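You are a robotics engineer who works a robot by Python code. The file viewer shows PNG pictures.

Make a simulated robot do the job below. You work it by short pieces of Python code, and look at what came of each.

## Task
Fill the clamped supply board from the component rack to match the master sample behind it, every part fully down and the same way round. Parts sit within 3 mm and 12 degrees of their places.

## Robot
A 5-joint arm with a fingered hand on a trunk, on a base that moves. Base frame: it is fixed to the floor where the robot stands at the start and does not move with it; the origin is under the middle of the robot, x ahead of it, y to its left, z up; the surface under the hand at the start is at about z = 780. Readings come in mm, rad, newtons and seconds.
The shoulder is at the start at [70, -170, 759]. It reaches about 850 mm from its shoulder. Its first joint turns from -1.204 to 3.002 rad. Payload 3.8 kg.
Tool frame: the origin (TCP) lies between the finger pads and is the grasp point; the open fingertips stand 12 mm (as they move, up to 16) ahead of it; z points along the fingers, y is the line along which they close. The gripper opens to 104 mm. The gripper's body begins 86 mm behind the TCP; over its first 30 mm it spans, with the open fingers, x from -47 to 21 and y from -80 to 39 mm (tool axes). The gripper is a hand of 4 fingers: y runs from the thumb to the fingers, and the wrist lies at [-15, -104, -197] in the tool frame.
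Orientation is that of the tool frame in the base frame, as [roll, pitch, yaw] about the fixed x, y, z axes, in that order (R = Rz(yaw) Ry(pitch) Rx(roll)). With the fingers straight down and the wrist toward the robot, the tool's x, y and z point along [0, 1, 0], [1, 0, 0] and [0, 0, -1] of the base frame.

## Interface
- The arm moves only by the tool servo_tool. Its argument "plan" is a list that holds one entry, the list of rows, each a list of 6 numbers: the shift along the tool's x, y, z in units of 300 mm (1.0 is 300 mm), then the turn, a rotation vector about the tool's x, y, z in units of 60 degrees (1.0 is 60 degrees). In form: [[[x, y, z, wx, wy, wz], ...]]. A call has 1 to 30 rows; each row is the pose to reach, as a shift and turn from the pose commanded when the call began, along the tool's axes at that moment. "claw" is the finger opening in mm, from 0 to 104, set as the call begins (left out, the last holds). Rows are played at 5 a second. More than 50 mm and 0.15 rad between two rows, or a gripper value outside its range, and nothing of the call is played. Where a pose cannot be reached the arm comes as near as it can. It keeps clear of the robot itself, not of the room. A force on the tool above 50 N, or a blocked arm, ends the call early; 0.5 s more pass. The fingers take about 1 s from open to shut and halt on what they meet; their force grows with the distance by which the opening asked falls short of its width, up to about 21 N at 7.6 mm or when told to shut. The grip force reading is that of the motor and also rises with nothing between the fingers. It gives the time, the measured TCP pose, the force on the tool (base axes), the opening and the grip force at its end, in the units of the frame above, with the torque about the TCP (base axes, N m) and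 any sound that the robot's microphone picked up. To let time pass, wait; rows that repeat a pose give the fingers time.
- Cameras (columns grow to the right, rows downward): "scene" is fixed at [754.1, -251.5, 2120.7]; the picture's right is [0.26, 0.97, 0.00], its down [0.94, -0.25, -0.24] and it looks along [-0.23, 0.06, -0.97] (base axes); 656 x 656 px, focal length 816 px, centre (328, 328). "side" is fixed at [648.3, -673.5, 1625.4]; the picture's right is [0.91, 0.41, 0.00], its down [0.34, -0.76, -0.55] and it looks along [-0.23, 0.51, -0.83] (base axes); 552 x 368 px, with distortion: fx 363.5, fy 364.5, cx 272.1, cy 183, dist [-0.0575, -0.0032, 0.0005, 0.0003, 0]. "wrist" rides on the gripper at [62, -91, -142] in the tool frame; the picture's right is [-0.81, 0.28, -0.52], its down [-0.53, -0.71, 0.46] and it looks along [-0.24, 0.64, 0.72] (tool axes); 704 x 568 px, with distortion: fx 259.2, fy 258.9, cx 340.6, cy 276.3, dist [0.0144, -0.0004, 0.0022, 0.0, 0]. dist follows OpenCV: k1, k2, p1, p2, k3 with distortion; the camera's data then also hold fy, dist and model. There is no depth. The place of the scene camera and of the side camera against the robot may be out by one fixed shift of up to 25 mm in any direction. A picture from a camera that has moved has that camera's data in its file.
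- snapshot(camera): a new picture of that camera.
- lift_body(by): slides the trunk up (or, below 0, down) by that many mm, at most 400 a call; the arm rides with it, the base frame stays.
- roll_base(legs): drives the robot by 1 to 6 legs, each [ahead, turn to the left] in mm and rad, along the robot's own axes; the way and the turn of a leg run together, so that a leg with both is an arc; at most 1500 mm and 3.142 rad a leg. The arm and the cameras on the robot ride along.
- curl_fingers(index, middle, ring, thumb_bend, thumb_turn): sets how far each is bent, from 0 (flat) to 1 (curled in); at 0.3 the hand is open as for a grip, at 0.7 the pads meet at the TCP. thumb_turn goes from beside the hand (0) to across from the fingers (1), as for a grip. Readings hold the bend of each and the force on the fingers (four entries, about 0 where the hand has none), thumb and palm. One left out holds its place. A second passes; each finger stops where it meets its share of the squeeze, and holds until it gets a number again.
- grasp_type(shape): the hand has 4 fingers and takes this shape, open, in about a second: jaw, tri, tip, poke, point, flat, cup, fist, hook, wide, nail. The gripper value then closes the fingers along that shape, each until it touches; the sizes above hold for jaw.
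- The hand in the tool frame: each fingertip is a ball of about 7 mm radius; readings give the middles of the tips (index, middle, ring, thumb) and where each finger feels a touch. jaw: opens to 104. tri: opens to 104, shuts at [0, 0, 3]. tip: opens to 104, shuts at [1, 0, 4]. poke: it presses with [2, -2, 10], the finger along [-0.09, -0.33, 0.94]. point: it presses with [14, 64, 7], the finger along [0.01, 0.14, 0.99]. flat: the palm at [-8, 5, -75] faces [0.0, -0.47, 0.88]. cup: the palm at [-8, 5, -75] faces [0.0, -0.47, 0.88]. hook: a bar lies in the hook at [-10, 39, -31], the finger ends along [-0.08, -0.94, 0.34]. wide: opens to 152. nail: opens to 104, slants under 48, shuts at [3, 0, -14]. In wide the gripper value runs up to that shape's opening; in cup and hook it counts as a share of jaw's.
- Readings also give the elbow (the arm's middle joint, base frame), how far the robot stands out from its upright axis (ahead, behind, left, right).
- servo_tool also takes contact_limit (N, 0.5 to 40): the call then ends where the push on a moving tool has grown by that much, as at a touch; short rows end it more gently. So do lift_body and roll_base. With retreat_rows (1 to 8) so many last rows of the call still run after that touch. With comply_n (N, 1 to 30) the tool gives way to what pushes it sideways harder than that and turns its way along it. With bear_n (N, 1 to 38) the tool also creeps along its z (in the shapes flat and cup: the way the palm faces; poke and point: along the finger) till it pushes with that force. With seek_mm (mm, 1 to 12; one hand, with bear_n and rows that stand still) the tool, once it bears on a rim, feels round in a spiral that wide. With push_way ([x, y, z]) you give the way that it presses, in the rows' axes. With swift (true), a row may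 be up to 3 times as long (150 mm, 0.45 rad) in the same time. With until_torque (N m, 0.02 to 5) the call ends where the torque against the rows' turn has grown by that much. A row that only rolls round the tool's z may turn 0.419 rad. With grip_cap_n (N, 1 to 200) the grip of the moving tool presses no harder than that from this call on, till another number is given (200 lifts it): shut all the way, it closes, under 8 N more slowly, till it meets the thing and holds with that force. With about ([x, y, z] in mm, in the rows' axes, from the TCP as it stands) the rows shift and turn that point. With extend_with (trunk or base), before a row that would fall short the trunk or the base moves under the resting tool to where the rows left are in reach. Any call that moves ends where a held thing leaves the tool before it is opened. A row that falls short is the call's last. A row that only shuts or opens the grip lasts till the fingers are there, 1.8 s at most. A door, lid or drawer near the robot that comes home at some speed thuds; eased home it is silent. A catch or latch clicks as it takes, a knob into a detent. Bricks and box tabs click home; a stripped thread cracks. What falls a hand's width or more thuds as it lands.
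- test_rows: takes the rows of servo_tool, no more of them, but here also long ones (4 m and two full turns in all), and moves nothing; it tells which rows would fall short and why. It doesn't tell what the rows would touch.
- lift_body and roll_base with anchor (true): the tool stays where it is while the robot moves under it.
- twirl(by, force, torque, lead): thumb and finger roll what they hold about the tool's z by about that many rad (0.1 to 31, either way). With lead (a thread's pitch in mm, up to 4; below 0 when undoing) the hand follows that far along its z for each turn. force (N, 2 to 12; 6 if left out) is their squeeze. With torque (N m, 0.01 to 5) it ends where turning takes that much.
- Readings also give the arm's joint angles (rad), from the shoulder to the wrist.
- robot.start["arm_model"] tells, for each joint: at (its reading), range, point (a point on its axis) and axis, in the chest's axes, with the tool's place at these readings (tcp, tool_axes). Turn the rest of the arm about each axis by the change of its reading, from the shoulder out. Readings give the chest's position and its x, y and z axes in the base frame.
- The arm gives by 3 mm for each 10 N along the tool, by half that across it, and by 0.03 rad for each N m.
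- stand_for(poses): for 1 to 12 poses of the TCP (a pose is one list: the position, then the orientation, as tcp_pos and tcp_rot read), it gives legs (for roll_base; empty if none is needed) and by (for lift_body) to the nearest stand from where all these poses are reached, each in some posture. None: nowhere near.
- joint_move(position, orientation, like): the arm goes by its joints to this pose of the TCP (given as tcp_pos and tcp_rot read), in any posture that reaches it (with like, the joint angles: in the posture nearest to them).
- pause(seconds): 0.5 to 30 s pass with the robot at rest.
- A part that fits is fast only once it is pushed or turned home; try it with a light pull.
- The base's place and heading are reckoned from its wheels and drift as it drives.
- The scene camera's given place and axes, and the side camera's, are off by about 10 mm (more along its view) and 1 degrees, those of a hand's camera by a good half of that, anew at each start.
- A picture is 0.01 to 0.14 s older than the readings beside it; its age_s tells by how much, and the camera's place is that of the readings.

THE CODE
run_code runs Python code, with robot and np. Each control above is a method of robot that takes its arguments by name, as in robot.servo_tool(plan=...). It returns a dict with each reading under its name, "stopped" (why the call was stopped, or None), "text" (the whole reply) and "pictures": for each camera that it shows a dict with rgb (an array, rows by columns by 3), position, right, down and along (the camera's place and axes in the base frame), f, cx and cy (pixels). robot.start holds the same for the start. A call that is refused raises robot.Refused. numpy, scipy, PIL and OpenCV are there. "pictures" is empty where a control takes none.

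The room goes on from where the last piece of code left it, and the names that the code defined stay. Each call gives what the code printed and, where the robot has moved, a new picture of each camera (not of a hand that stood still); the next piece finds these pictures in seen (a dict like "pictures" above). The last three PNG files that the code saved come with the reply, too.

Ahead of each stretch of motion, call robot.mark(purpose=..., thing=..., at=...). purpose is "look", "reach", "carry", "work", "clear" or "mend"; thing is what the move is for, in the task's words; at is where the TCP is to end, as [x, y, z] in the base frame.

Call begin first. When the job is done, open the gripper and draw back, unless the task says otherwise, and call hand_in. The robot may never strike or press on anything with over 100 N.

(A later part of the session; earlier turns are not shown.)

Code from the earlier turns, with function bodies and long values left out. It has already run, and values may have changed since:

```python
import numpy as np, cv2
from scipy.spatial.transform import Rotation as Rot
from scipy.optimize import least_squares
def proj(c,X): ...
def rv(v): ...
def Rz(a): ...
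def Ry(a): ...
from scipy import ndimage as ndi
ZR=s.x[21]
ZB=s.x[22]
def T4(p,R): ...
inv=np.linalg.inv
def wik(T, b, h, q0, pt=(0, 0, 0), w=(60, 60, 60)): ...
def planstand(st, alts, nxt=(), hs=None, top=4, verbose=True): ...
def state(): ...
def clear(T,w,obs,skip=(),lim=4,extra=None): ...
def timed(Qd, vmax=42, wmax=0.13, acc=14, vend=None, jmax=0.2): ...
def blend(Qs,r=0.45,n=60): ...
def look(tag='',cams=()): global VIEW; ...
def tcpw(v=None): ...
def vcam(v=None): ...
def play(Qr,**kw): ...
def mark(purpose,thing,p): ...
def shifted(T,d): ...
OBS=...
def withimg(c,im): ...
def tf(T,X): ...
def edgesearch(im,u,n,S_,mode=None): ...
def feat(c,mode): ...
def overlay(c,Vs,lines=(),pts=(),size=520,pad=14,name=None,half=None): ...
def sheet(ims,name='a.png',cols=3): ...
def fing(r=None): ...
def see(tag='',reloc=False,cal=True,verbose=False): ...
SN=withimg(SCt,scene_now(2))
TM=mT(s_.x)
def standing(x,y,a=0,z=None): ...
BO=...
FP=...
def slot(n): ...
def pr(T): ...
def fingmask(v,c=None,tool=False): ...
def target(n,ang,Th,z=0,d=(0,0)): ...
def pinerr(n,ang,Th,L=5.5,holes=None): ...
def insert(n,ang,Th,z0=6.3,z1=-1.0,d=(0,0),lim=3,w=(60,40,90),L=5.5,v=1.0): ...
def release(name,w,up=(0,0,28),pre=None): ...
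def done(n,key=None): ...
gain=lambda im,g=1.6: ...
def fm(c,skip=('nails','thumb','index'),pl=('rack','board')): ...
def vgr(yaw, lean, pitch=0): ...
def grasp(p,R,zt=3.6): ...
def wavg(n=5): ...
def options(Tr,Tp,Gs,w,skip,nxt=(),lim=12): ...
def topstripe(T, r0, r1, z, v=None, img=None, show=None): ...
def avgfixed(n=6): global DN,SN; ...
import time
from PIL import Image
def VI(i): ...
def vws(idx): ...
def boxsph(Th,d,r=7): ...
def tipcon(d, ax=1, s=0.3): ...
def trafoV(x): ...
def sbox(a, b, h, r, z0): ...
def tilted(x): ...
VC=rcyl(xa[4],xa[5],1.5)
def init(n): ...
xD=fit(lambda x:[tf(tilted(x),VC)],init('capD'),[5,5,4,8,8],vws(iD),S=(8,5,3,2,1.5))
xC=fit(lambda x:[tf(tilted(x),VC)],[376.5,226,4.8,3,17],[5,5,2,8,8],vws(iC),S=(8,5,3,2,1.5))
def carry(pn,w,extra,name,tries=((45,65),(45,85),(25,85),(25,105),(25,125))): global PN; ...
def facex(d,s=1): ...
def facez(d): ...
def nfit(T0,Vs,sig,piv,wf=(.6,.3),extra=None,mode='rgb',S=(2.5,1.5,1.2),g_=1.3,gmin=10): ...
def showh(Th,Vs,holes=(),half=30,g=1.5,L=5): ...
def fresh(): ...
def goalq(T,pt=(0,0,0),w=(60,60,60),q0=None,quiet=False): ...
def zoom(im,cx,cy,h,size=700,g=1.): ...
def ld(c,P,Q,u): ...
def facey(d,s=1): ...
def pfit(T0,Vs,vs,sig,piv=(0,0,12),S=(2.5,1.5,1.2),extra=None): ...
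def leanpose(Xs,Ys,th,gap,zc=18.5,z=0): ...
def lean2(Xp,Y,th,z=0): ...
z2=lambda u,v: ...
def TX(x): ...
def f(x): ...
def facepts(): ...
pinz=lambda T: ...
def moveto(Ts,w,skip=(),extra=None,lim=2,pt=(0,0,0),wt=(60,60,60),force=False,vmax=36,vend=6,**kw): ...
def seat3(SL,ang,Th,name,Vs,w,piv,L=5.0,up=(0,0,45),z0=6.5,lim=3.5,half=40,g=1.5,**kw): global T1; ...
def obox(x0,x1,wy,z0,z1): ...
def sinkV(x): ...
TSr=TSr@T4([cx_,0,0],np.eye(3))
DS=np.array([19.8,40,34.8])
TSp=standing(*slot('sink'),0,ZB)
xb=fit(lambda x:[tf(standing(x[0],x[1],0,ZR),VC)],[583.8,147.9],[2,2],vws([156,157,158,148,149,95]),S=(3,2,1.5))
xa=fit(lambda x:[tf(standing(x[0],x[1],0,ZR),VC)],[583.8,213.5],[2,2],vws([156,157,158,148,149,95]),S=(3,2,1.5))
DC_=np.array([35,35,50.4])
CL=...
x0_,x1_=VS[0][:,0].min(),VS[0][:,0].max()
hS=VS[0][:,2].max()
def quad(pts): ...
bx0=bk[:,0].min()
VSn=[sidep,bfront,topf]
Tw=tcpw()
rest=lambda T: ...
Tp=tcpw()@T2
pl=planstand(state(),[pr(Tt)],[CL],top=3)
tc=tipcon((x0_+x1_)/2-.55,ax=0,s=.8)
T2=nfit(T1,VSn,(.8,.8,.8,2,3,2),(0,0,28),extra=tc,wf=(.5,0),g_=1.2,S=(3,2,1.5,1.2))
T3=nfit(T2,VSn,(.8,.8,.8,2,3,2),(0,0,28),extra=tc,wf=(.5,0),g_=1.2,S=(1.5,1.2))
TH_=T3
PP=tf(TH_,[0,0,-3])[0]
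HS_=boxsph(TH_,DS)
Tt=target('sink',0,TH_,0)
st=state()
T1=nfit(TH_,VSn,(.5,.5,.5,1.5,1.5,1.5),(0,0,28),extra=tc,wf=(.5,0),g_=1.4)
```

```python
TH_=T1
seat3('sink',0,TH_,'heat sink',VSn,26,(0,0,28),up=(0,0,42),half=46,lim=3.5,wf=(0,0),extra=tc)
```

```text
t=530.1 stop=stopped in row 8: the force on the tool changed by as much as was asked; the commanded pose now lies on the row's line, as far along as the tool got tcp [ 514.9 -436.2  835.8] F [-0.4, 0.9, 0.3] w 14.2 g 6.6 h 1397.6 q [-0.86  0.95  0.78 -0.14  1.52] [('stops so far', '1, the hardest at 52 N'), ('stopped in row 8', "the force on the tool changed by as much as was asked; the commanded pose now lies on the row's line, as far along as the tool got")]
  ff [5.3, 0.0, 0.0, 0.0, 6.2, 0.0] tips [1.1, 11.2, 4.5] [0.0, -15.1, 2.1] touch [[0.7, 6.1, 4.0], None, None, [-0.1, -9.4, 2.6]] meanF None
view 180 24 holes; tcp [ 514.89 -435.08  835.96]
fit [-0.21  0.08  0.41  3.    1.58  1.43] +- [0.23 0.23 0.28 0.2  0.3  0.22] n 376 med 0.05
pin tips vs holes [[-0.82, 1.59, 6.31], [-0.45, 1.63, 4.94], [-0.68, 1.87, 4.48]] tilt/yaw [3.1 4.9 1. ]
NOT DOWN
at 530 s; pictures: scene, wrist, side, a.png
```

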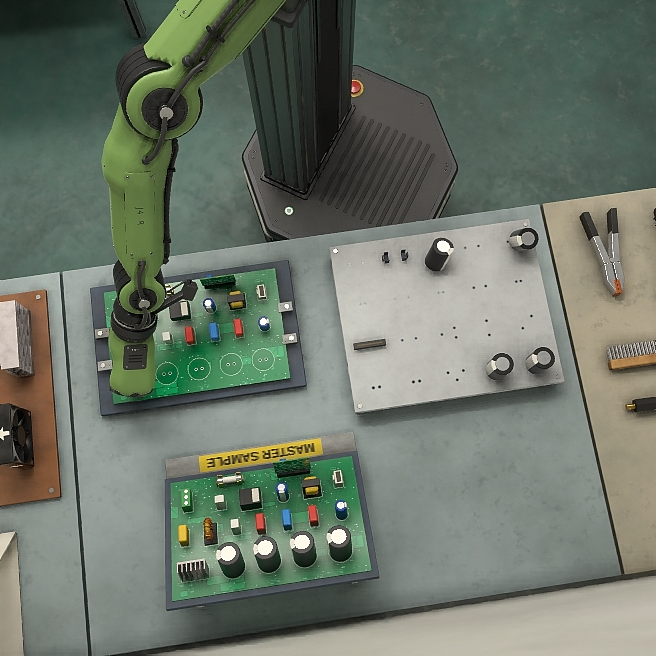

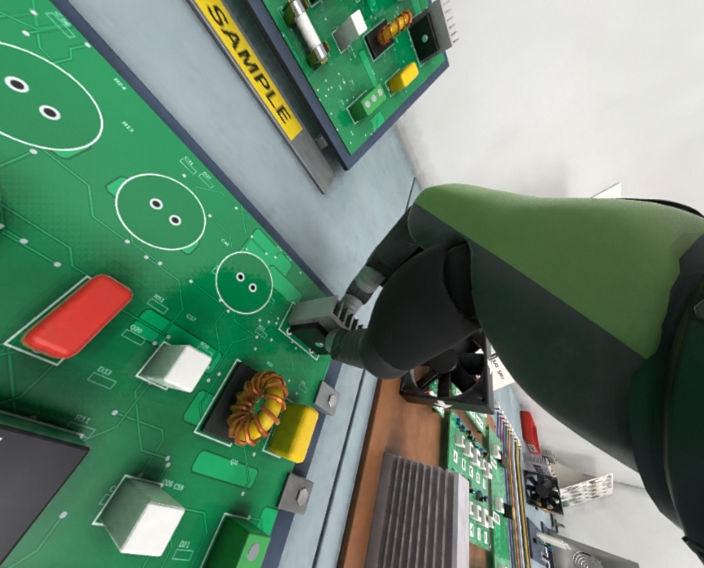

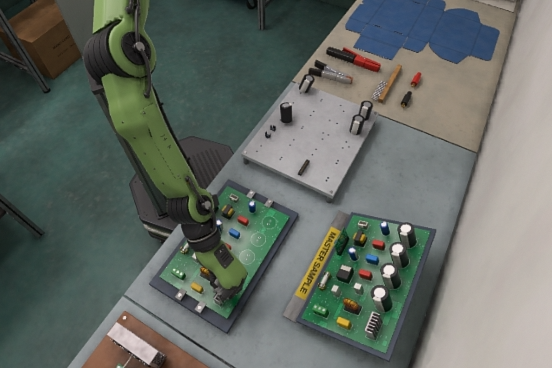

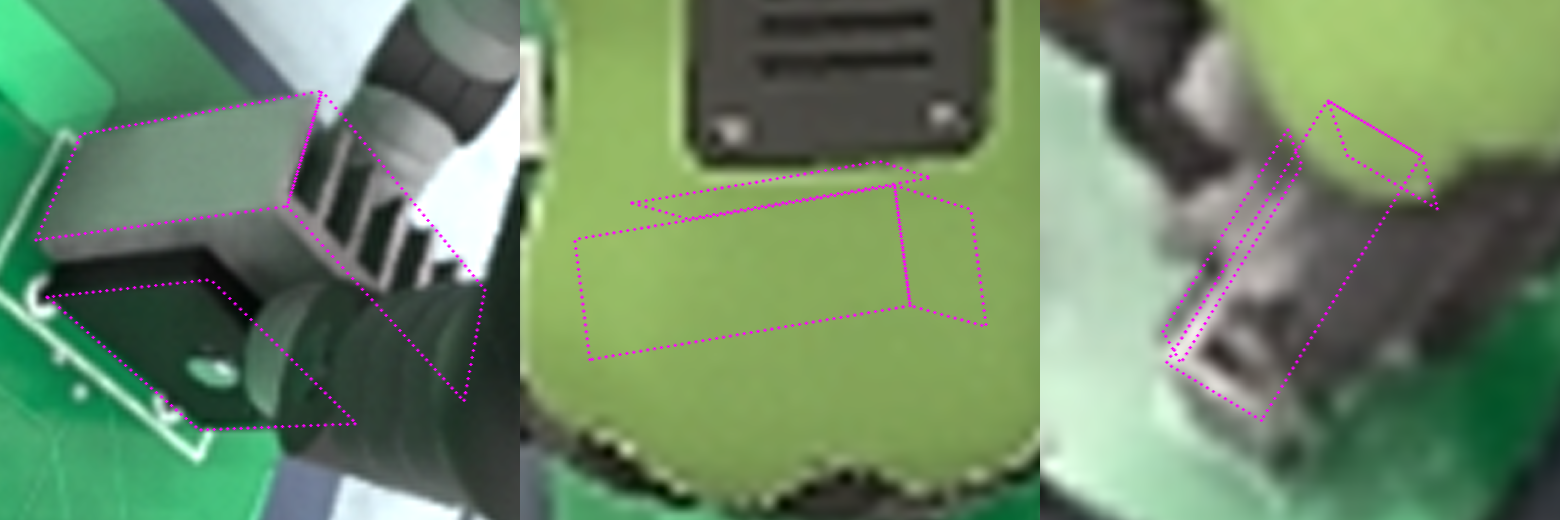

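```python
TH_=T1; PP=tf(TH_,[0,0,-4])[0]; mark('mend','heat sink',target('sink',0,TH_,8)[:3,3])
moveto([shifted(tcpw(),[0,0,2.5]),target('sink',0,TH_,8.5)],13,pt=PP,wt=(60,45,90),skip=('board',),vmax=3,vend=2)
see('sink hover2'); T1=nfit(TH_,VSn,(.5,.5,.5,1.5,1.5,1.5),(0,0,28),extra=tc,wf=(0,.4),g_=1.6); pinerr('sink',0,T1,L=5); print(tf(inv(T1),VIEW['tips'][[0,3]]).round(1))
wi=wavg(8); Tp=tcpw()@T1; c=withimg(vcam(),gain(wi,2.2)); Image.fromarray(overlay(c,[tf(Tp,v) for v in VSn],lines=[tf(Tp,[[x,y,0],[x,y,-5]]) for x,y in FP['sink'][0]],half=46,size=1000)).save('a.png')
```

```text
ori err [ 0.1  4.4 -0.5] pos err [ 0. -0.  0.] near {}
t=530.9 stop=None tcp [ 516.3 -436.5  839.3] F [-0.4, 0.7, -0.9] w 11.7 g 5.0 h 1397.6 q [-0.88  0.96  0.83 -0.24  1.53] [('stops so far', '1, the hardest at 52 N')]
view 181 22 holes; tcp [ 517.1  -435.44  840.16]
fit [ 0.36 -0.05 -0.34 -0.96 -1.12  0.05] +- [0.2  0.21 0.22 0.18 0.26 0.18] n 401 med 0.04
pin tips vs holes [[2.4, -0.56, 4.09], [2.34, -0.56, 4.37], [2.35, -0.6, 3.45]] tilt/yaw [-0.6  3.3 -0.1]
[[ 15.1  -0.1  27.4]
 [-11.6   1.7  28.8]]
at 531 s; pictures: scene, wrist, side, a.png
```

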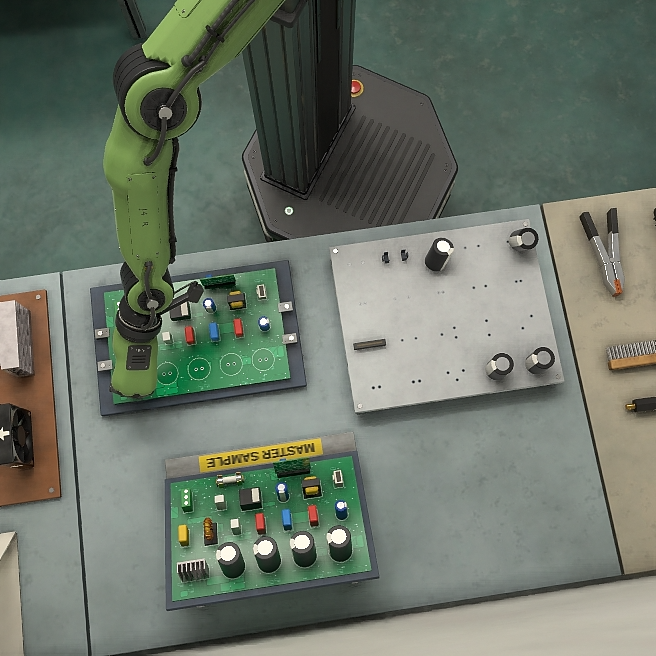

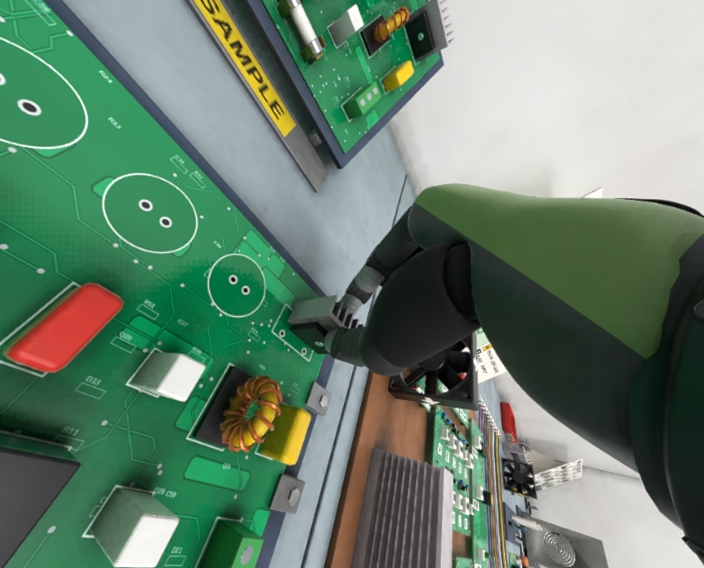

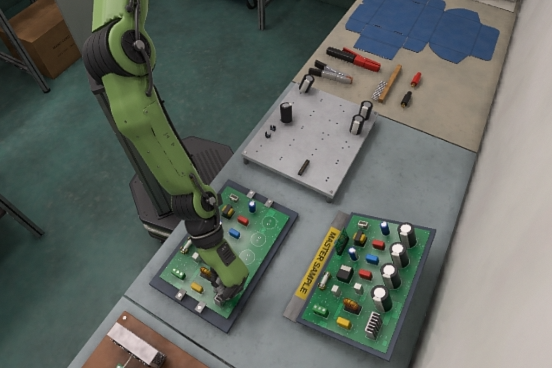

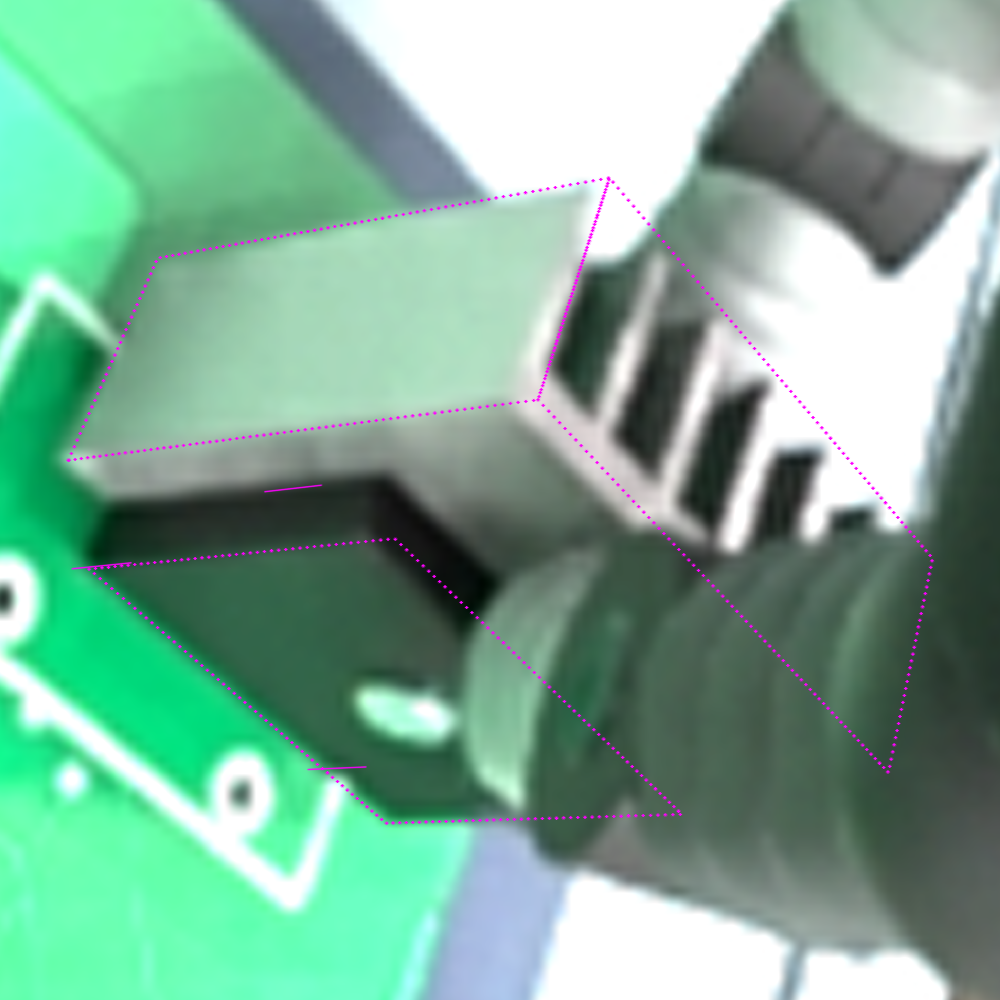

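```python
def segs_sink(p):
    # p: x0 (back plate), x1 (fin tips), half width, height, black x, black half width, black z0, black z1, fin t, plate t
    x0,x1,wy,H,bx,bw,z0,z1,t,pt=p; S=[]
    S+=[([x0,wy,0],[x1,wy,0]),([x0,wy,0],[x0,wy,H]),([x1,wy,0],[x1,wy,H]),([x0,wy,H],[x1,wy,H]),([x0,wy,H],[x0,-wy,H])]
    S+=[([bx,bw,z0],[bx,-bw,z0]),([bx,bw,z0],[bx,bw,z1]),([bx,bw,z1],[bx,-bw,z1]),([bx,-bw,z0],[bx,-bw,z1]),([bx,bw,z0],[x0,bw,z0]),([x0,bw,z0],[x0,bw,z1]),([x0,bw,z1],[x0,-bw,z1]),([x0,wy,0],[x0,bw+1,0])]
    ys=np.linspace(wy-t/2,-wy+t/2,7)
    for k,y in enumerate(ys[:5]):
        S+=[([x0+pt+.5,y-t/2,H],[x1-4,y-t/2,H])]
        if k: S+=[([x0+pt+.5,y+t/2,H],[x1-4,y+t/2,H])]
        S+=[([x0+pt,y-t/2-.6,H],[x0+pt,ys[k+1]+t/2+.6,H])]
    return np.array(S,float)
def segfit(fn,x0,sig,views,S=(1.5,1.2,1.),gmin=8,extra=None,step=1.2,verbose=True):
    x0=np.array(x0,float); sig=np.array(sig,float); fr=sig>0; x=x0.copy(); ims=[feat(c,'rgb') for c,_,_ in views]
    for S_ in S:
        E=fn(x); D=[]
        for (c,m,w),im in zip(views,ims):
            for k,(P,Q) in enumerate(E):
                p,q=proj(c,np.array([P,Q])); L=np.linalg.norm(q-p)
                if L<2.5: continue
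                n_=int((L-2)/step)+1; t=np.linspace(1/L,1-1/L,n_)[:,None]; u=proj(c,P*(1-t)+Q*t); n=np.tile(np.array([q[1]-p[1],p[0]-q[0]])/L,(n_,1)); ui=u.round().astype(int)
                ok=(ui[:,0]>4)&(ui[:,1]>4)&(ui[:,0]<im.shape[1]-5)&(ui[:,1]<im.shape[0]-5)
                if m is not None: ok[ok]&=m[ui[ok,1],ui[ok,0]]==0
                if not ok.any(): continue
                d,g=edgesearch(im,u[ok],n[ok],S_); gd=g>gmin
                if gd.any(): D.append((c,k,t[ok][gd],n[ok][gd],(u[ok]+d[:,None]*n[ok])[gd],w*np.clip(g[gd]/50,.4,1)))
        def f(z):
            y=x.copy(); y[fr]=z; E=fn(y)
            return np.concatenate([((proj(c,E[k][0]*(1-t)+E[k][1]*t)-e)*n).sum(1)*w/.3 for c,k,t,n,e,w in D]+[np.repeat((z-x0[fr])/sig[fr]/6,36)]+([extra(y)] if extra else []))
        s_=least_squares(f,x[fr],loss='cauchy',f_scale=1.2); x[fr]=s_.x
    sd_=np.zeros(len(x)); sd_[fr]=np.sqrt(np.diag(np.linalg.pinv(s_.jac.T@s_.jac))); n_=sum(len(d[2]) for d in D)
    if verbose: print('segfit',x.round(2),'+-',sd_.round(2),'n',n_,'med',round(float(np.median(np.abs(s_.fun[:n_]))*.3),2))
    return x
def tfs(T,E): return tf(T,E.reshape(-1,3)).reshape(-1,2,3)
p0=[x0_,x1_,20,hS,bx0,15.6,.3,23.5,1.4,3]
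pS=segfit(lambda p:tfs(TSr,segs_sink(p)),p0,[.5,.5,.5,.7,.5,.5,.5,.7,.4,1],vws([174,175,176,158,157]),S=(1.5,1.2,1))
ES=segs_sink(pS)
ims=[overlay(withimg(vcam(VI(i)),gain(VI(i)['c']['rgb'],1.6)),[],lines=list(tfs(TSr,ES)),half=42,size=740) for i in (174,176)]; sheet(ims,cols=2)
```

```text
segfit [-4.72 10.42 19.56 35.07 -9.68 15.24  0.02 22.52  0.06  3.38] +- [0.03 0.07 0.04 0.03 0.03 0.05 0.08 0.06 0.04 0.04] n 1469 med 0.16
at 531 s; pictures: a.png
```

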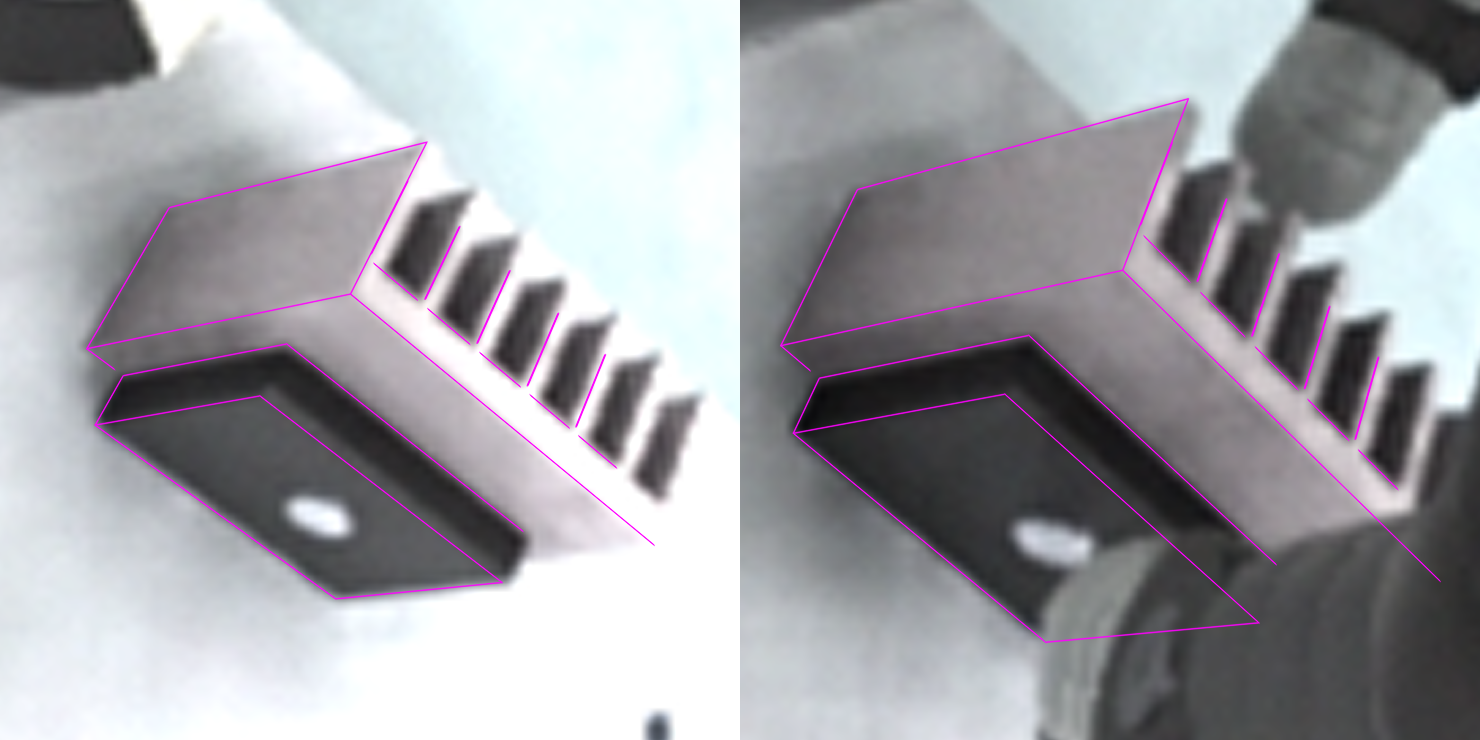

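```python
def segs2(p):
    E=segs_sink(np.r_[p[:8],1.4,p[8]]); keep=[0,1,2,4,5,6,7,8,9,10,11,12]+[i for i in range(13,len(E)) if abs(E[i,0,0]-E[i,1,0])<1e-6]; return E[keep]
pS2=segfit(lambda p:tfs(TSr,segs2(p)),[x0_,x1_,20,35,bx0,15.4,.1,22.8,3.3],[.4,.4,.3,.4,.4,.4,.4,.5,.5],vws([174,176,158,157]),S=(1.5,1.2,1)); ES=segs2(pS2)
def blob(c,u,r,sgn):
    g=c['rgb'].astype(float).mean(2)*sgn
    for _ in range(4):
        ax=np.arange(-r,r+.01,.25); U,V=np.meshgrid(u[0]+ax,u[1]+ax); p=ndi.map_coordinates(g,[V,U],order=3); m=np.hypot(U-u[0],V-u[1])<=r
        lo,hi=np.percentile(p[m],25),p[m].max(); w=np.clip(p-(lo+hi)/2,0,None)*m; w=np.minimum(w,(hi-lo)*.2); u=np.array([(w*U).sum(),(w*V).sum()])/w.sum()
    return u
def onplane(c,u,T,ax,val,guess):
    fr=[i for i in range(3) if i!=ax]
    def X(z): x=np.zeros(3); x[fr]=z; x[ax]=val; return x
    return X(least_squares(lambda z:proj(c,tf(T,X(z)))[0]-u,np.array(guess)[fr]).x)
c6=vcam(VI(176)); scr=onplane(c6,blob(c6,proj(c6,tf(TSr,[pS2[4]-.4,0,13]))[0],6,1),TSr,0,pS2[4]-.4,[0,0,13]); print('screw',scr.round(2))
def sinkfit(v,T0,img=None,sig=(1,1,1,3,3,3),side=None):
    c=vcam(v); c=withimg(c,gain(c['rgb'] if img is None else img,1.5)); Tw=tcpw(v); Pv=T4([0,0,28],np.eye(3)); g=lambda x:T0@Pv@T4(x[:3],rv(np.radians(x[3:])))@inv(Pv)
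    u=blob(c,proj(c,tf(Tw@T0,scr))[0],6,1); tp=v['tips']; m=(tp[0]+tp[3])/2
    ex=lambda x:np.repeat(np.r_[(proj(c,tf(Tw@g(x),scr))[0]-u)/.15,(tf(inv(g(x)),m)[0][0]-1.8)/.8]/3,9)
    return g(segfit(lambda x:tfs(Tw@g(x),ES),np.zeros(6),sig,[(c,fingmask(v),1)],S=(2.5,1.8,1.3,1.),extra=ex))
T177=sinkfit(VI(177),inv(tcpw(VI(177)))@TSr@T4([-.5,0,0],Ry(np.radians(-3)))); print('177 pins',(tf(tcpw(VI(177))@T177,[[x,y,0] for x,y in FP['sink'][0]])-[0,0,ZR]).round(1))
Ts_={}; Tk=T177
for i in (178,179,180,181):
    Tk=sinkfit(VI(i),Tk,wi if i==181 else None); Ts_[i]=Tk; Tp=tcpw(VI(i))@Tk
    print(i,'pin tips',(tf(Tp,[[x,y,-5] for x,y in FP['sink'][0]])-np.c_[slot('sink')+np.array(FP['sink'][0]),[ZB]*3]).round(1).tolist(),np.degrees(Rot.from_matrix(Tp[:3,:3]).as_rotvec()).round(1),tf(inv(Tk),VI(i)['tips'][[0,3]]).round(1).tolist())
Image.fromarray(overlay(withimg(vcam(),gain(wi,2.0)),[],lines=list(tfs(Tp,ES))+[tf(Tp,[[x,y,0],[x,y,-5]]) for x,y in FP['sink'][0]],half=46,size=1000)).save('a.png')
```

```text
segfit [-5.2   9.81 20.1  35.99 -9.74 15.48  0.12 23.31  3.19] +- [0.03 0.06 0.04 0.06 0.02 0.04 0.07 0.06 0.05] n 861 med 0.1
screw [-10.14  -1.77  12.92]
segfit [-0.84  0.19  0.72  0.32 -1.15  0.63] +- [0.23 0.24 0.37 0.18 0.16 0.15] n 187 med 0.07
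177 pins [[576.7  96.2   0.2]
 [577.1  71.2   0.1]
 [590.3  83.9   1.1]]
segfit [ 0.29  0.25 -0.01 -0.12  2.46  0.46] +- [0.2  0.22 0.34 0.21 0.18 0.15] n 191 med 0.11
178 pin tips [[-5.8, 5.4, 66.5], [-3.4, 6.3, 60.5], [-4.8, 7.6, 61.7]] [13.4  8.4  6.6] [[14.3, 0.1, 27.1], [-10.7, 0.8, 30.4]]
segfit [-0.46 -0.08 -0.11  0.13 -1.6  -1.6 ] +- [0.22 0.22 0.33 0.19 0.17 0.16] n 191 med 0.11
179 pin tips [[1.1, -1.7, 2.4], [-0.1, -1.6, 4.0], [0.4, -2.3, 3.3]] [-3.6 -0.3 -2.7] [[14.7, 0.6, 26.8], [-11.0, 0.1, 29.9]]
segfit [-0.08  0.1   0.63  2.94  1.95  1.7 ] +- [0.21 0.21 0.34 0.19 0.17 0.15] n 198 med 0.1
180 pin tips [[-0.1, 0.5, -0.7], [-0.1, 0.5, -0.4], [-0.1, 0.5, -1.0]] [-0.6  1.8  0.1] [[14.9, -0.0, 26.7], [-11.4, 0.6, 29.8]]
segfit [ 0.5  -0.27 -0.61 -0.75 -0.99 -0.1 ] +- [0.21 0.23 0.31 0.19 0.16 0.15] n 198 med 0.1
181 pin tips [[3.6, -2.2, 2.0], [3.1, -2.1, 3.9], [3.4, -2.4, 2.9]] [-4.2  0.4 -1.1] [[15.7, -0.1, 27.5], [-10.9, 1.0, 30.4]]
at 531 s; pictures: a.png
```

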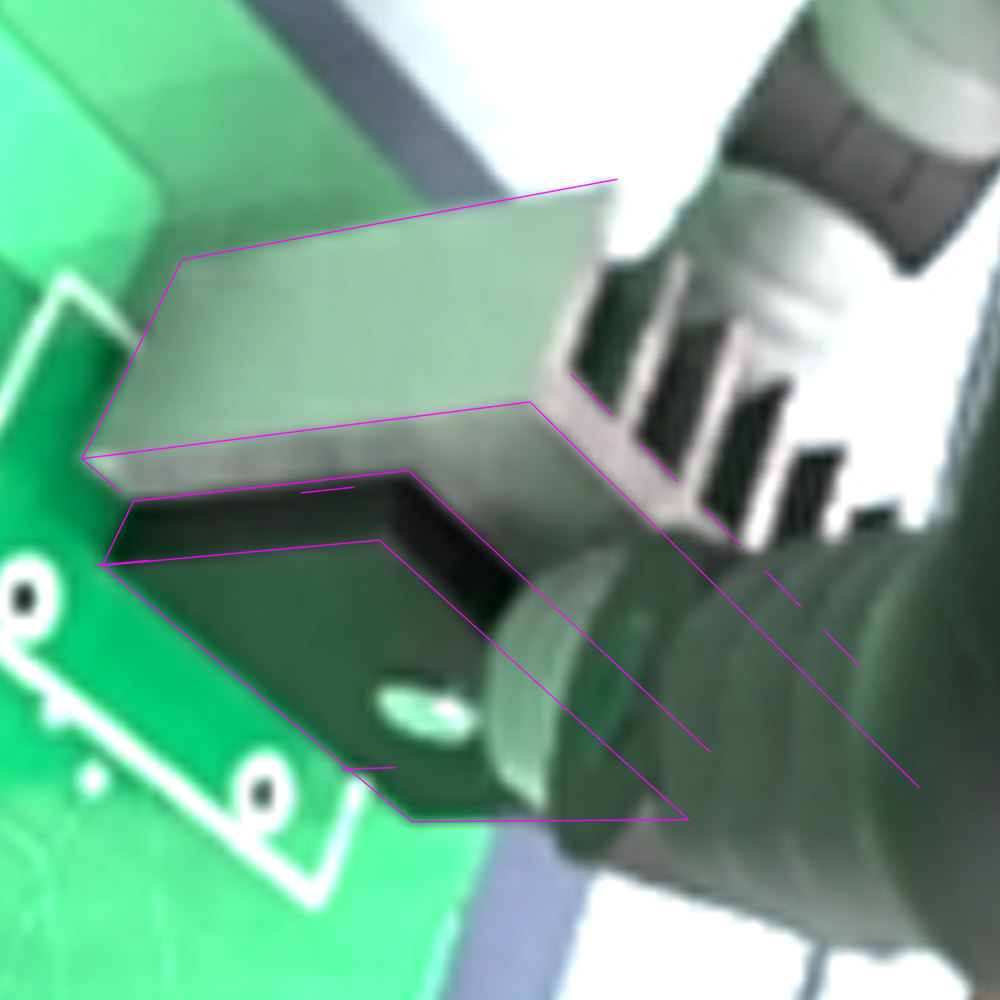

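```python
TH_=Ts_[181]; mark('work','heat sink',target('sink',0,TH_,0)[:3,3]); goalq(target('sink',0,TH_,0),pt=tf(TH_,[0,0,-4])[0],w=(60,45,90))
insert('sink',0,TH_,z0=6.8,L=5,z1=-2.5,lim=5,w=(60,45,90)); see('sink in')
wi=wavg(5); T1=sinkfit(VIEW,TH_,wi); e=pinerr('sink',0,T1,L=0); Tp=tcpw()@T1
Image.fromarray(overlay(withimg(vcam(),gain(wi,2.0)),[],lines=list(tfs(Tp,ES)),half=50,size=800)).save('a.png')
```

```text
goal err [ 0. -0. -0.] deg [ 0.   0.6 -0.1] q [-0.84  0.94  0.74 -0.09  1.52]
t=534.0 stop=stopped in row 13: the force on the tool changed by as much as was asked; the commanded pose now lies on the row's line, as far along as the tool got tcp [ 513.5 -435.4  833.1] F [-0.6, 0.3, 3.3] w 10.8 g 10.0 h 1398.5 q [-0.84  0.94  0.74 -0.1   1.52] [('stops so far', '1, the hardest at 52 N'), ('stopped in row 13', "the force on the tool changed by as much as was asked; the commanded pose now lies on the row's line, as far along as the tool got")]
  ff [8.5, 0.0, 0.1, 0.0, 9.1, 0.0] tips [0.5, 11.1, 4.3] [0.1, -14.0, 1.7] touch [[1.4, 7.1, 3.8], None, None, [0.0, -9.3, 3.1]] meanF None
view 182 23 holes; tcp [ 513.91 -435.32  833.1 ]
segfit [ 0.29 -0.16 -0.04  0.61  0.91 -0.31] +- [0.2  0.23 0.33 0.2  0.18 0.17] n 195 med 0.13
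pin tips vs holes [[-0.01, 0.47, 0.94], [-0.12, 0.47, 0.79], [-0.07, 0.41, 0.49]] tilt/yaw [ 0.3  1.6 -0.2]
at 534 s; pictures: scene, wrist, side, a.png
```

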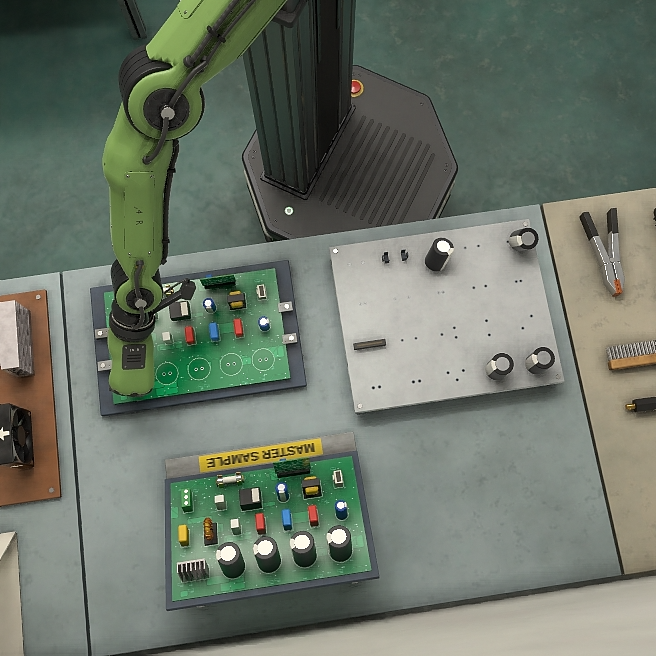

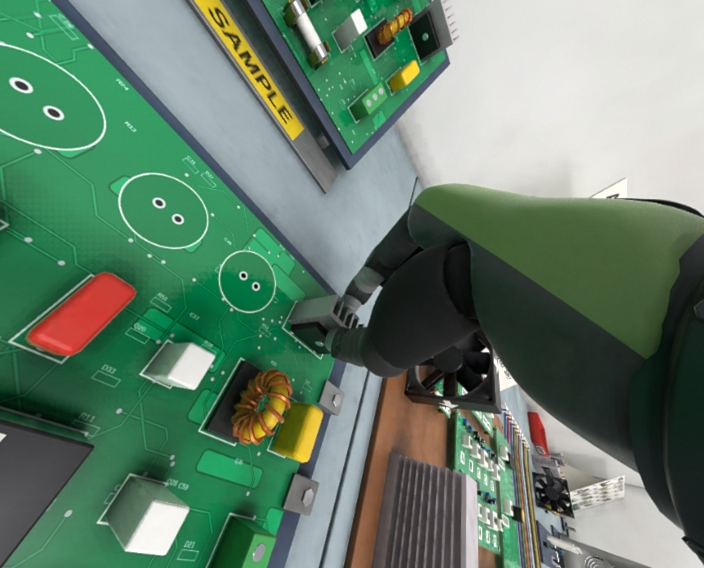

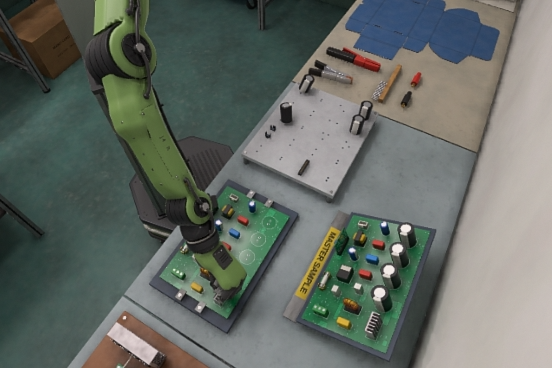

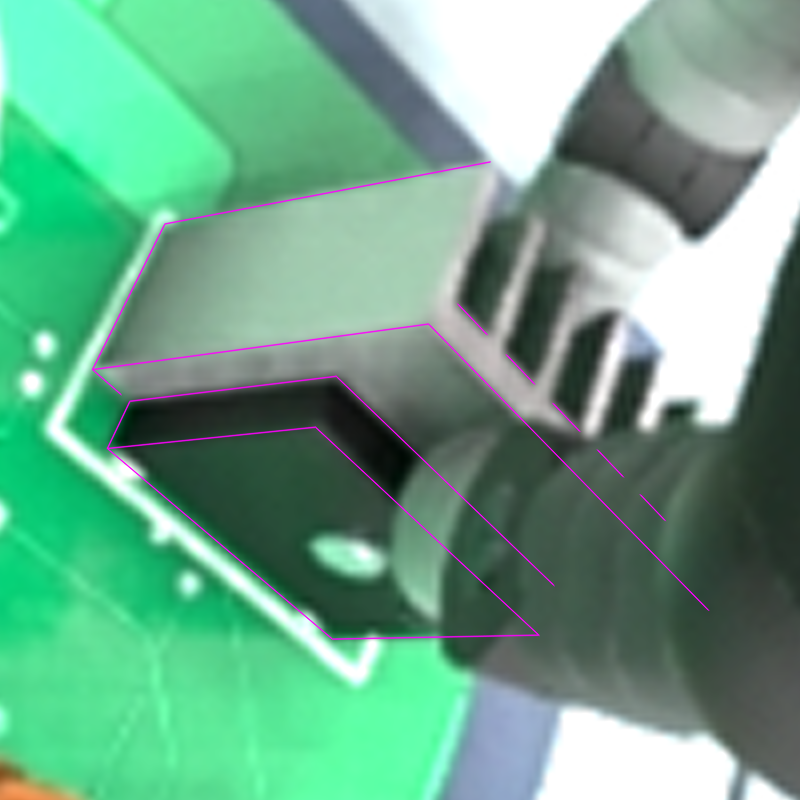

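```python
st=state(); q=goalq(shifted(tcpw(),[-.3,0,-2.2]),pt=tf(TH_,[0,0,0])[0],quiet=True)
play(timed(blend([st[4:],q]),vmax=.8,acc=1),contact_limit=4); fing(); see('sink pressed')
wi=wavg(4); T1=sinkfit(VIEW,T1,wi); e=pinerr('sink',0,T1,L=0); assert e[:,2].mean()<1.2
release('heat sink',26,up=(0,0,42),pre=0.7); done('sink')
wi=wavg(5); c=withimg(vcam(),gain(wi,1.5)); Pv=T4([0,0,15],np.eye(3)); g=lambda x:TSp@Pv@T4(x[:3],rv(np.radians(x[3:])))@inv(Pv)
x=segfit(lambda x:tfs(g(x),ES),np.zeros(6),(.5,.4,1.5,2,2,2),[(c,fingmask(VIEW),1)])
Image.fromarray(overlay(withimg(vcam(),gain(wi,1.8)),[],lines=list(tfs(TSp,ES)),half=44,size=800)).save('a.png')
```

```text
t=535.4 stop=stopped in row 4: the force on the tool changed by as much as was asked; the commanded pose now lies on the row's line, as far along as the tool got tcp [ 514.7 -436.   833.2] F [-0.2, -0.5, 3.8] w 12.1 g 12.0 h 1398.5 q [-0.84  0.94  0.74 -0.1   1.51] [('stops so far', '1, the hardest at 52 N'), ('stopped in row 4', "the force on the tool changed by as much as was asked; the commanded pose now lies on the row's line, as far along as the tool got")]
  ff [11.0, 0.1, 0.1, 0.0, 13.4, 0.0] tips [2.0, 11.4, 3.8] [0.9, -14.0, 1.4] touch [[2.4, 7.0, 4.1], None, None, [1.0, -8.9, 3.1]] meanF None
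view 183 23 holes; tcp [ 513.78 -436.04  833.02]
segfit [-0.06  0.72  0.03 -0.15 -0.47  0.57] +- [0.21 0.24 0.33 0.21 0.19 0.18] n 190 med 0.12
pin tips vs holes [[-0.06, 0.33, 0.79], [0.07, 0.33, 0.7], [-0.0, 0.4, 0.49]] tilt/yaw [0.2 1.1 0.3]
t=540.1 stop=None tcp [ 512.7 -437.5  874. ] F [0.2, 0.6, -0.8] w 27.2 g 0.0 h 1398.5 q [-1.12  1.09  0.94 -0.1   1.79] [('stops so far', '1, the hardest at 52 N')]
view 184 28 holes; tcp [ 512.67 -436.74  874.56]
segfit [0.09 0.03 0.12 0.18 0.92 0.05] +- [0.15 0.2  0.43 0.24 0.16 0.13] n 230 med 0.11
at 540 s; pictures: scene, wrist, side, a.png
```

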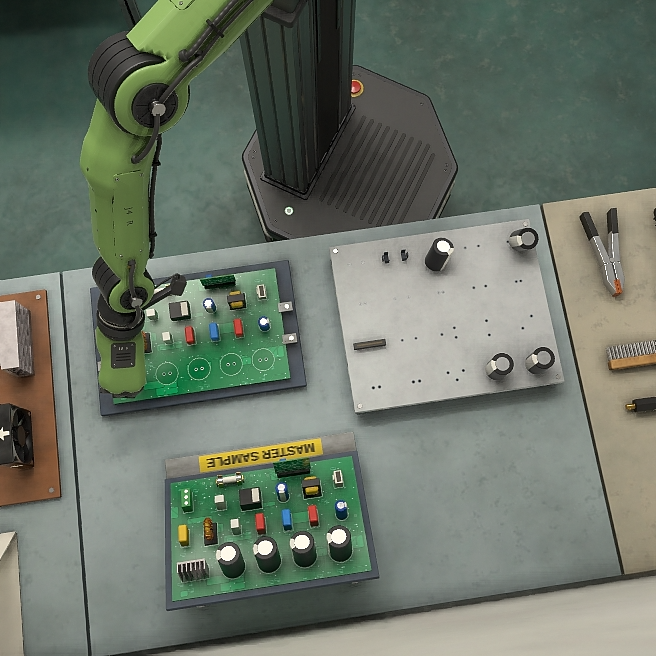

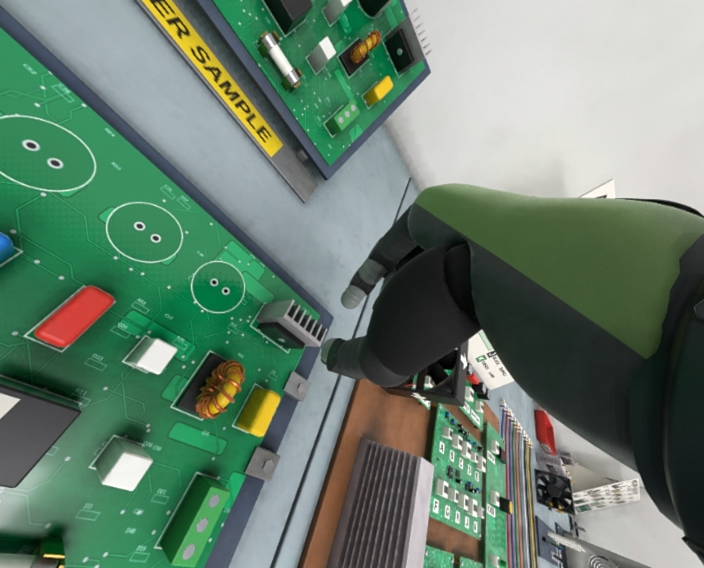

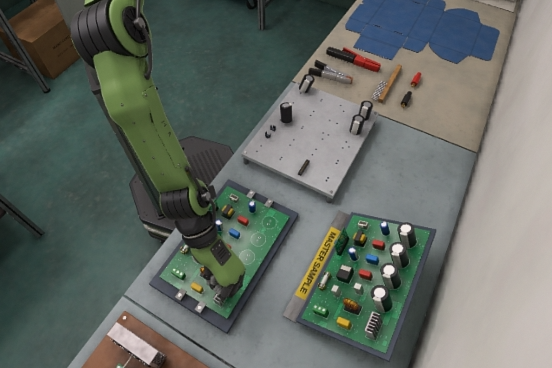

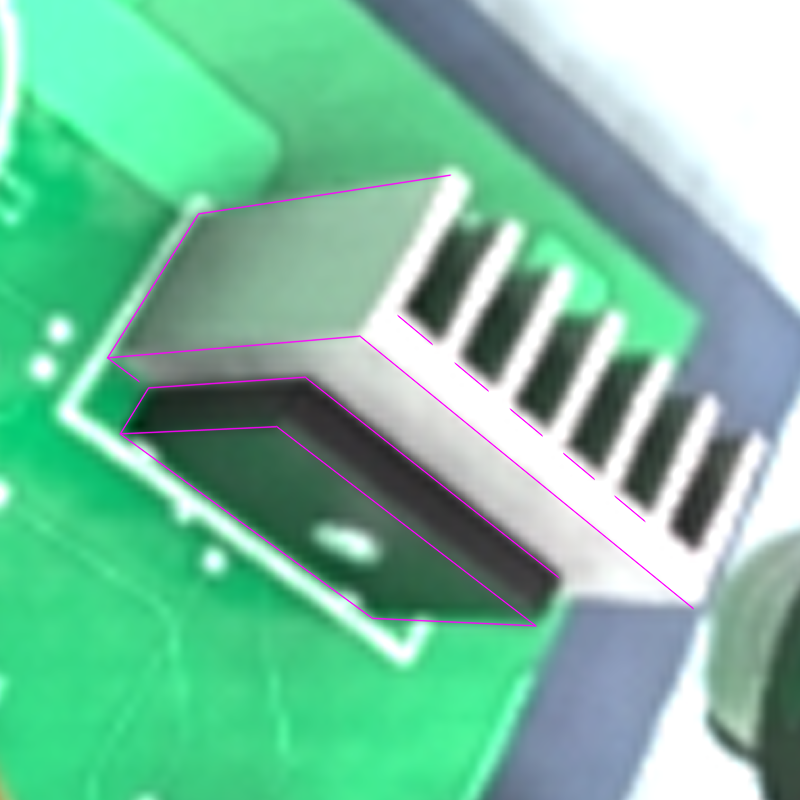

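```python
def stripe_top(T,idx,H=50.4,r0=13.0,r1=15.8,wid=29):
    P=[]
    for i in idx:
        v=VI(i); c=vcam(v); X=tf(T,[0,0,H])[0]; d=c['position']-X
        if d@T[:3,2]/np.linalg.norm(d)<.25: continue
        ph=np.radians(np.arange(360.)); u=proj(c,tf(T,np.c_[r1*np.cos(ph),r1*np.sin(ph),np.full(360,H)])); m=fingmask(v)
        if u.min()<3 or u[:,0].max()>700 or u[:,1].max()>564 or m[u[:,1].round().astype(int),u[:,0].round().astype(int)].mean()>.1: continue
        p=topstripe(T,r0,r1,H,v=v); k=np.convolve(np.r_[p,p,p],np.ones(50)/50,'same')[360:720]; g=int(np.argmax(k)); lo=np.median(p); hi=np.percentile(p,93); th=(lo+hi)/2; pr_=np.roll(p,180-g)
        a=180
        while a>100 and pr_[a]>th: a-=1
        b=180
        while b<260 and pr_[b]>th: b+=1
        P.append((i,round(((a+b)/2-180+g+180)%360-180,1),b-a))
    return P
CAP={'capA':standing(*xa,0,ZR),'capB':standing(*xb,0,ZR),'capC':tilted(xC),'capD':tilted(xD)}
for n,T in CAP.items(): print(n,stripe_top(T,[109,111,134,141,143,148,149,151,156,157,158,174,176,177]))
for n in ('c1','c2','c3','c4'):
    T=TM@standing(*slot(n),0,0); T=T@T4([0,0,1],np.eye(3)); print(n,stripe_top(T,list(range(44,185,3))+[178])[:14])
avgfixed(); ims=[]
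for n in ('c1','c2','c3','c4'):
    T=TM@standing(*slot(n),-90,0); ims.append(overlay(SN,[tf(T,VC)],lines=[tf(T,[[11*np.cos(a_),11*np.sin(a_),50.4],[19*np.cos(a_),19*np.sin(a_),50.4]]) for a_ in np.radians([-29,29])],half=20,size=380))
sheet(ims,cols=4)
```

```text
capA [(109, -115.5, 105), (111, -92.5, 55), (134, -91.0, 58), (148, -89.5, 59), (149, -89.5, 59), (151, -89.5, 59), (156, -90.0, 58), (157, -91.0, 58), (158, -91.0, 58), (174, -89.5, 57), (176, -92.0, 56), (177, -92.0, 56)]
capB [(109, -132.0, 50), (111, 116.5, 39), (134, -90.0, 58), (148, -89.0, 60), (149, -90.0, 60), (151, -89.0, 60), (156, -90.0, 60), (157, -90.5, 59), (158, -90.5, 59), (174, -89.5, 59), (176, -91.0, 58), (177, -91.0, 58)]
capC [(109, -85.0, 60), (111, -85.5, 59), (134, -87.0, 60), (141, -85.0, 60), (149, -87.0, 58), (151, -89.0, 58)]
capD [(109, 44.0, 58), (111, 44.0, 58), (141, 44.0, 60), (143, 43.5, 59), (157, -107.0, 0), (158, -129.0, 24)]
c1 [(44, -86.0, 64), (71, 39.0, 160), (74, 39.0, 106), (77, -87.5, 67), (80, -87.0, 68), (83, 44.5, 59), (86, -83.5, 67), (89, -83.0, 66), (92, -85.0, 64), (95, -6.0, 46), (98, -86.0, 68), (101, -87.0, 64), (104, -84.5, 67), (107, -82.5, 65)]
c2 [(44, -88.0, 66), (71, 0.5, 59), (74, -25.0, 66), (77, -88.5, 65), (80, -88.5, 67), (83, 39.0, 94), (86, -84.5, 69), (89, -86.5, 63), (92, -88.5, 65), (95, 80.5, 53), (98, -88.5, 65), (101, -88.0, 66), (107, -86.0, 68), (113, -85.5, 69)]
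c3 [(44, -89.0, 68), (59, -90.5, 61), (71, -90.0, 68), (74, -86.5, 71), (77, -92.0, 62), (80, -91.0, 64), (83, -80.0, 52), (86, -88.0, 68), (89, -90.0, 64), (95, -57.0, 0), (101, -89.0, 66), (119, -91.5, 67), (122, -88.5, 69), (125, -88.0, 70)]
c4 [(44, -90.5, 71), (59, -95.0, 56), (71, -88.5, 69), (74, -89.5, 69), (77, -93.5, 59), (80, -94.5, 59), (83, -90.5, 71), (86, -90.5, 65), (95, 55.0, 20), (101, -90.5, 67), (119, -93.0, 68), (128, -90.0, 70), (137, -87.0, 62), (140, -91.5, 61)]
at 540 s; pictures: a.png
```

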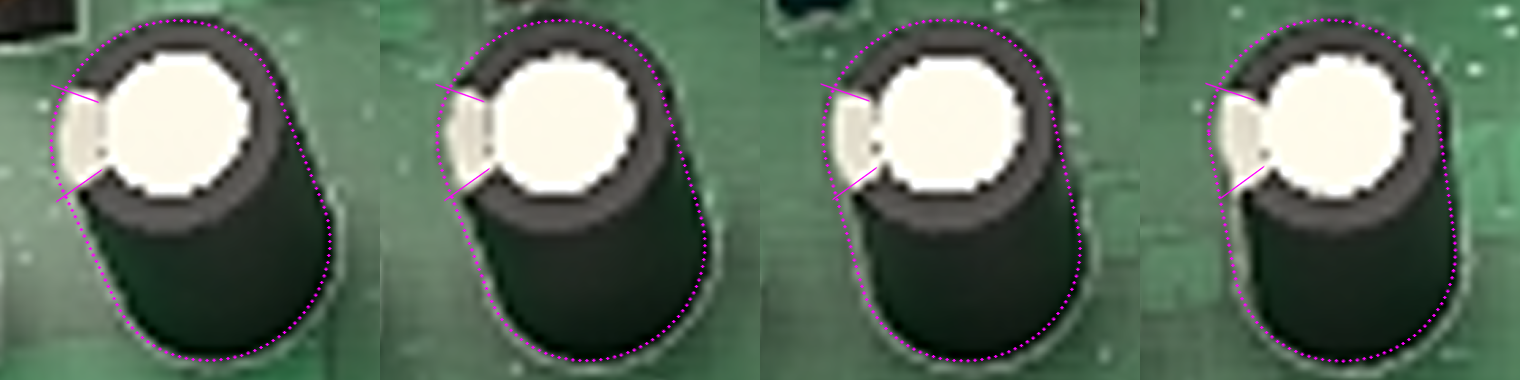

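```python
import io,contextlib
CAP={'capA':standing(*xa,-90,ZR),'capB':standing(*xb,-90,ZR),'capC':tilted(xC)@T4([0,0,0],Rz(np.radians(-86))),'capD':tilted(xD)@T4([0,0,0],Rz(np.radians(44)))}
for n in ('c1','c2','c3','c4'): BO[n]=('c',standing(*slot(n),0,ZB),DC_)
def quiet(f,*a,**k):
    with contextlib.redirect_stdout(io.StringIO()) as s: r=f(*a,**k)
    return r,s.getvalue()
AL=[pr(CAP[n]@grasp([0,0,41],vgr(y,l))) for n in ('capA','capB','capC') for y in (75,90,105) for l in (0,20)]
t0=time.time(); R_=[]
for sl in ('c1','c4'):
    Gs=[((sl,y,l),grasp([0,0,41],vgr(y,l))) for y in range(0,360,30) for l in (-15,15)]
    r,txt=quiet(options,CAP['capD'],standing(*slot(sl),-90,ZB),Gs,44,('capD',),nxt=[AL]); R_+=r
    print('\n'.join(sorted([l for l in txt.split('\n') if ' c=' in l],key=lambda l:float(l.split(' c=')[1].split()[0]))[:6]))
print(time.time()-t0)
```

```text
Traceback (most recent call last):
  File "code311", line 11, in <module>
    r,txt=quiet(options,CAP['capD'],standing(*slot(sl),-90,ZB),Gs,44,('capD',),nxt=[AL]); R_+=r
          ~~~~~^^^^^^^^^^^^^^^^^^^^^^^^^^^^^^^^^^^^^^^^^^^^^^^^^^^^^^^^^^^^^^^^^^^^^^^^^
  File "code311", line 5, in quiet
    with contextlib.redirect_stdout(io.StringIO()) as s: r=f(*a,**k)
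                                                           ~^^^^^^^^
  File "code170", line 7, in options
    pl=planstand(state(),[pr(Tr@G)],[[pr(Tp@G)]]+list(nxt),top=1,verbose=False)
ValueError: zero-size array to reduction operation minimum which has no identity
at 540 s; pictures: none, as the robot has not moved
```

```python
def opts(Tr,Tp,Gs,w,skip,nxt,top=6):
    R=[];L=[]
    for g_ in Gs:
        try: r,txt=quiet(options,Tr,Tp,[g_],w,skip,nxt=nxt); R+=r; L+=[l for l in txt.split('\n') if ' c=' in l]
        except ValueError: pass
    print('\n'.join(sorted(L,key=lambda l:float(l.split(' c=')[1].split()[0]))[:top])); return sorted(R,key=lambda r:r[0])
t0=time.time(); R_=[]
for sl in ('c1','c4'):
    R_+=opts(CAP['capD'],standing(*slot(sl),-90,ZB),[((sl,y,l),grasp([0,0,41],vgr(y,l))) for y in range(0,360,30) for l in (-15,15)],44,('capD',),[AL])
print(time.time()-t0)
```

```text
('c1', 0, -15) c=5.22 leg 25,2 h 1398 [-0.74  0.75  2.04 -0.74  0.89] [] [(2.4, 'index', 'B_sink'), (2.5, 'nails', 'B_sink')]
('c1', 30, 15) c=5.57 leg -0,-11 h 1398 [-0.37  0.25  2.   -0.95 -0.53] [] [(4.8, 'nails', 'B_sink'), (6.1, 'index', 'B_sink')]
('c1', 330, -15) c=8.59 leg -209,17 h 1278 [-0.22  0.8   2.04 -1.48  1.32] [] [(5.7, 'nails', 'B_sink'), (6.9, 'index', 'B_sink')]
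('c1', 60, 15) c=8.97 leg 0,20 h 1438 [-0.94  0.87  1.87 -0.44  0.16] [] []
('c1', 0, 15) c=10.07 leg -243,34 h 1318 [-0.38  0.91  1.91 -1.54  0.96] [] [(2.4, 'index', 'B_sink'), (2.5, 'nails', 'B_sink')]
('c1', 30, -15) c=12.69 leg -176,42 h 1438 [-1.    1.1   1.55 -0.21  1.47] [] [(6.1, 'index', 'B_sink'), (7.6, 'nails', 'B_sink')]
('c4', 0, -15) c=4.82 leg 42,0 h 1398 [-0.75  0.72  2.06 -0.73  0.85] [] []
('c4', 30, 15) c=4.85 leg -34,-8 h 1398 [-0.3   0.27  1.94 -0.97 -0.49] [] []
('c4', 60, 15) c=8.37 leg 0,20 h 1438 [-0.94  0.87  1.87 -0.44  0.16] [] []
('c4', 330, -15) c=8.96 leg -137,7 h 1238 [-0.2   0.74  2.26 -1.59  1.16] [] []
('c4', 0, 15) c=10.11 leg -231,28 h 1278 [-0.27  0.88  2.   -1.63  0.8 ] [] []
('c4', 30, -15) c=11.80 leg -176,42 h 1438 [-1.    1.1   1.55 -0.21  1.47] [] []
207.4050796031952
at 540 s; pictures: none, as the robot has not moved
```

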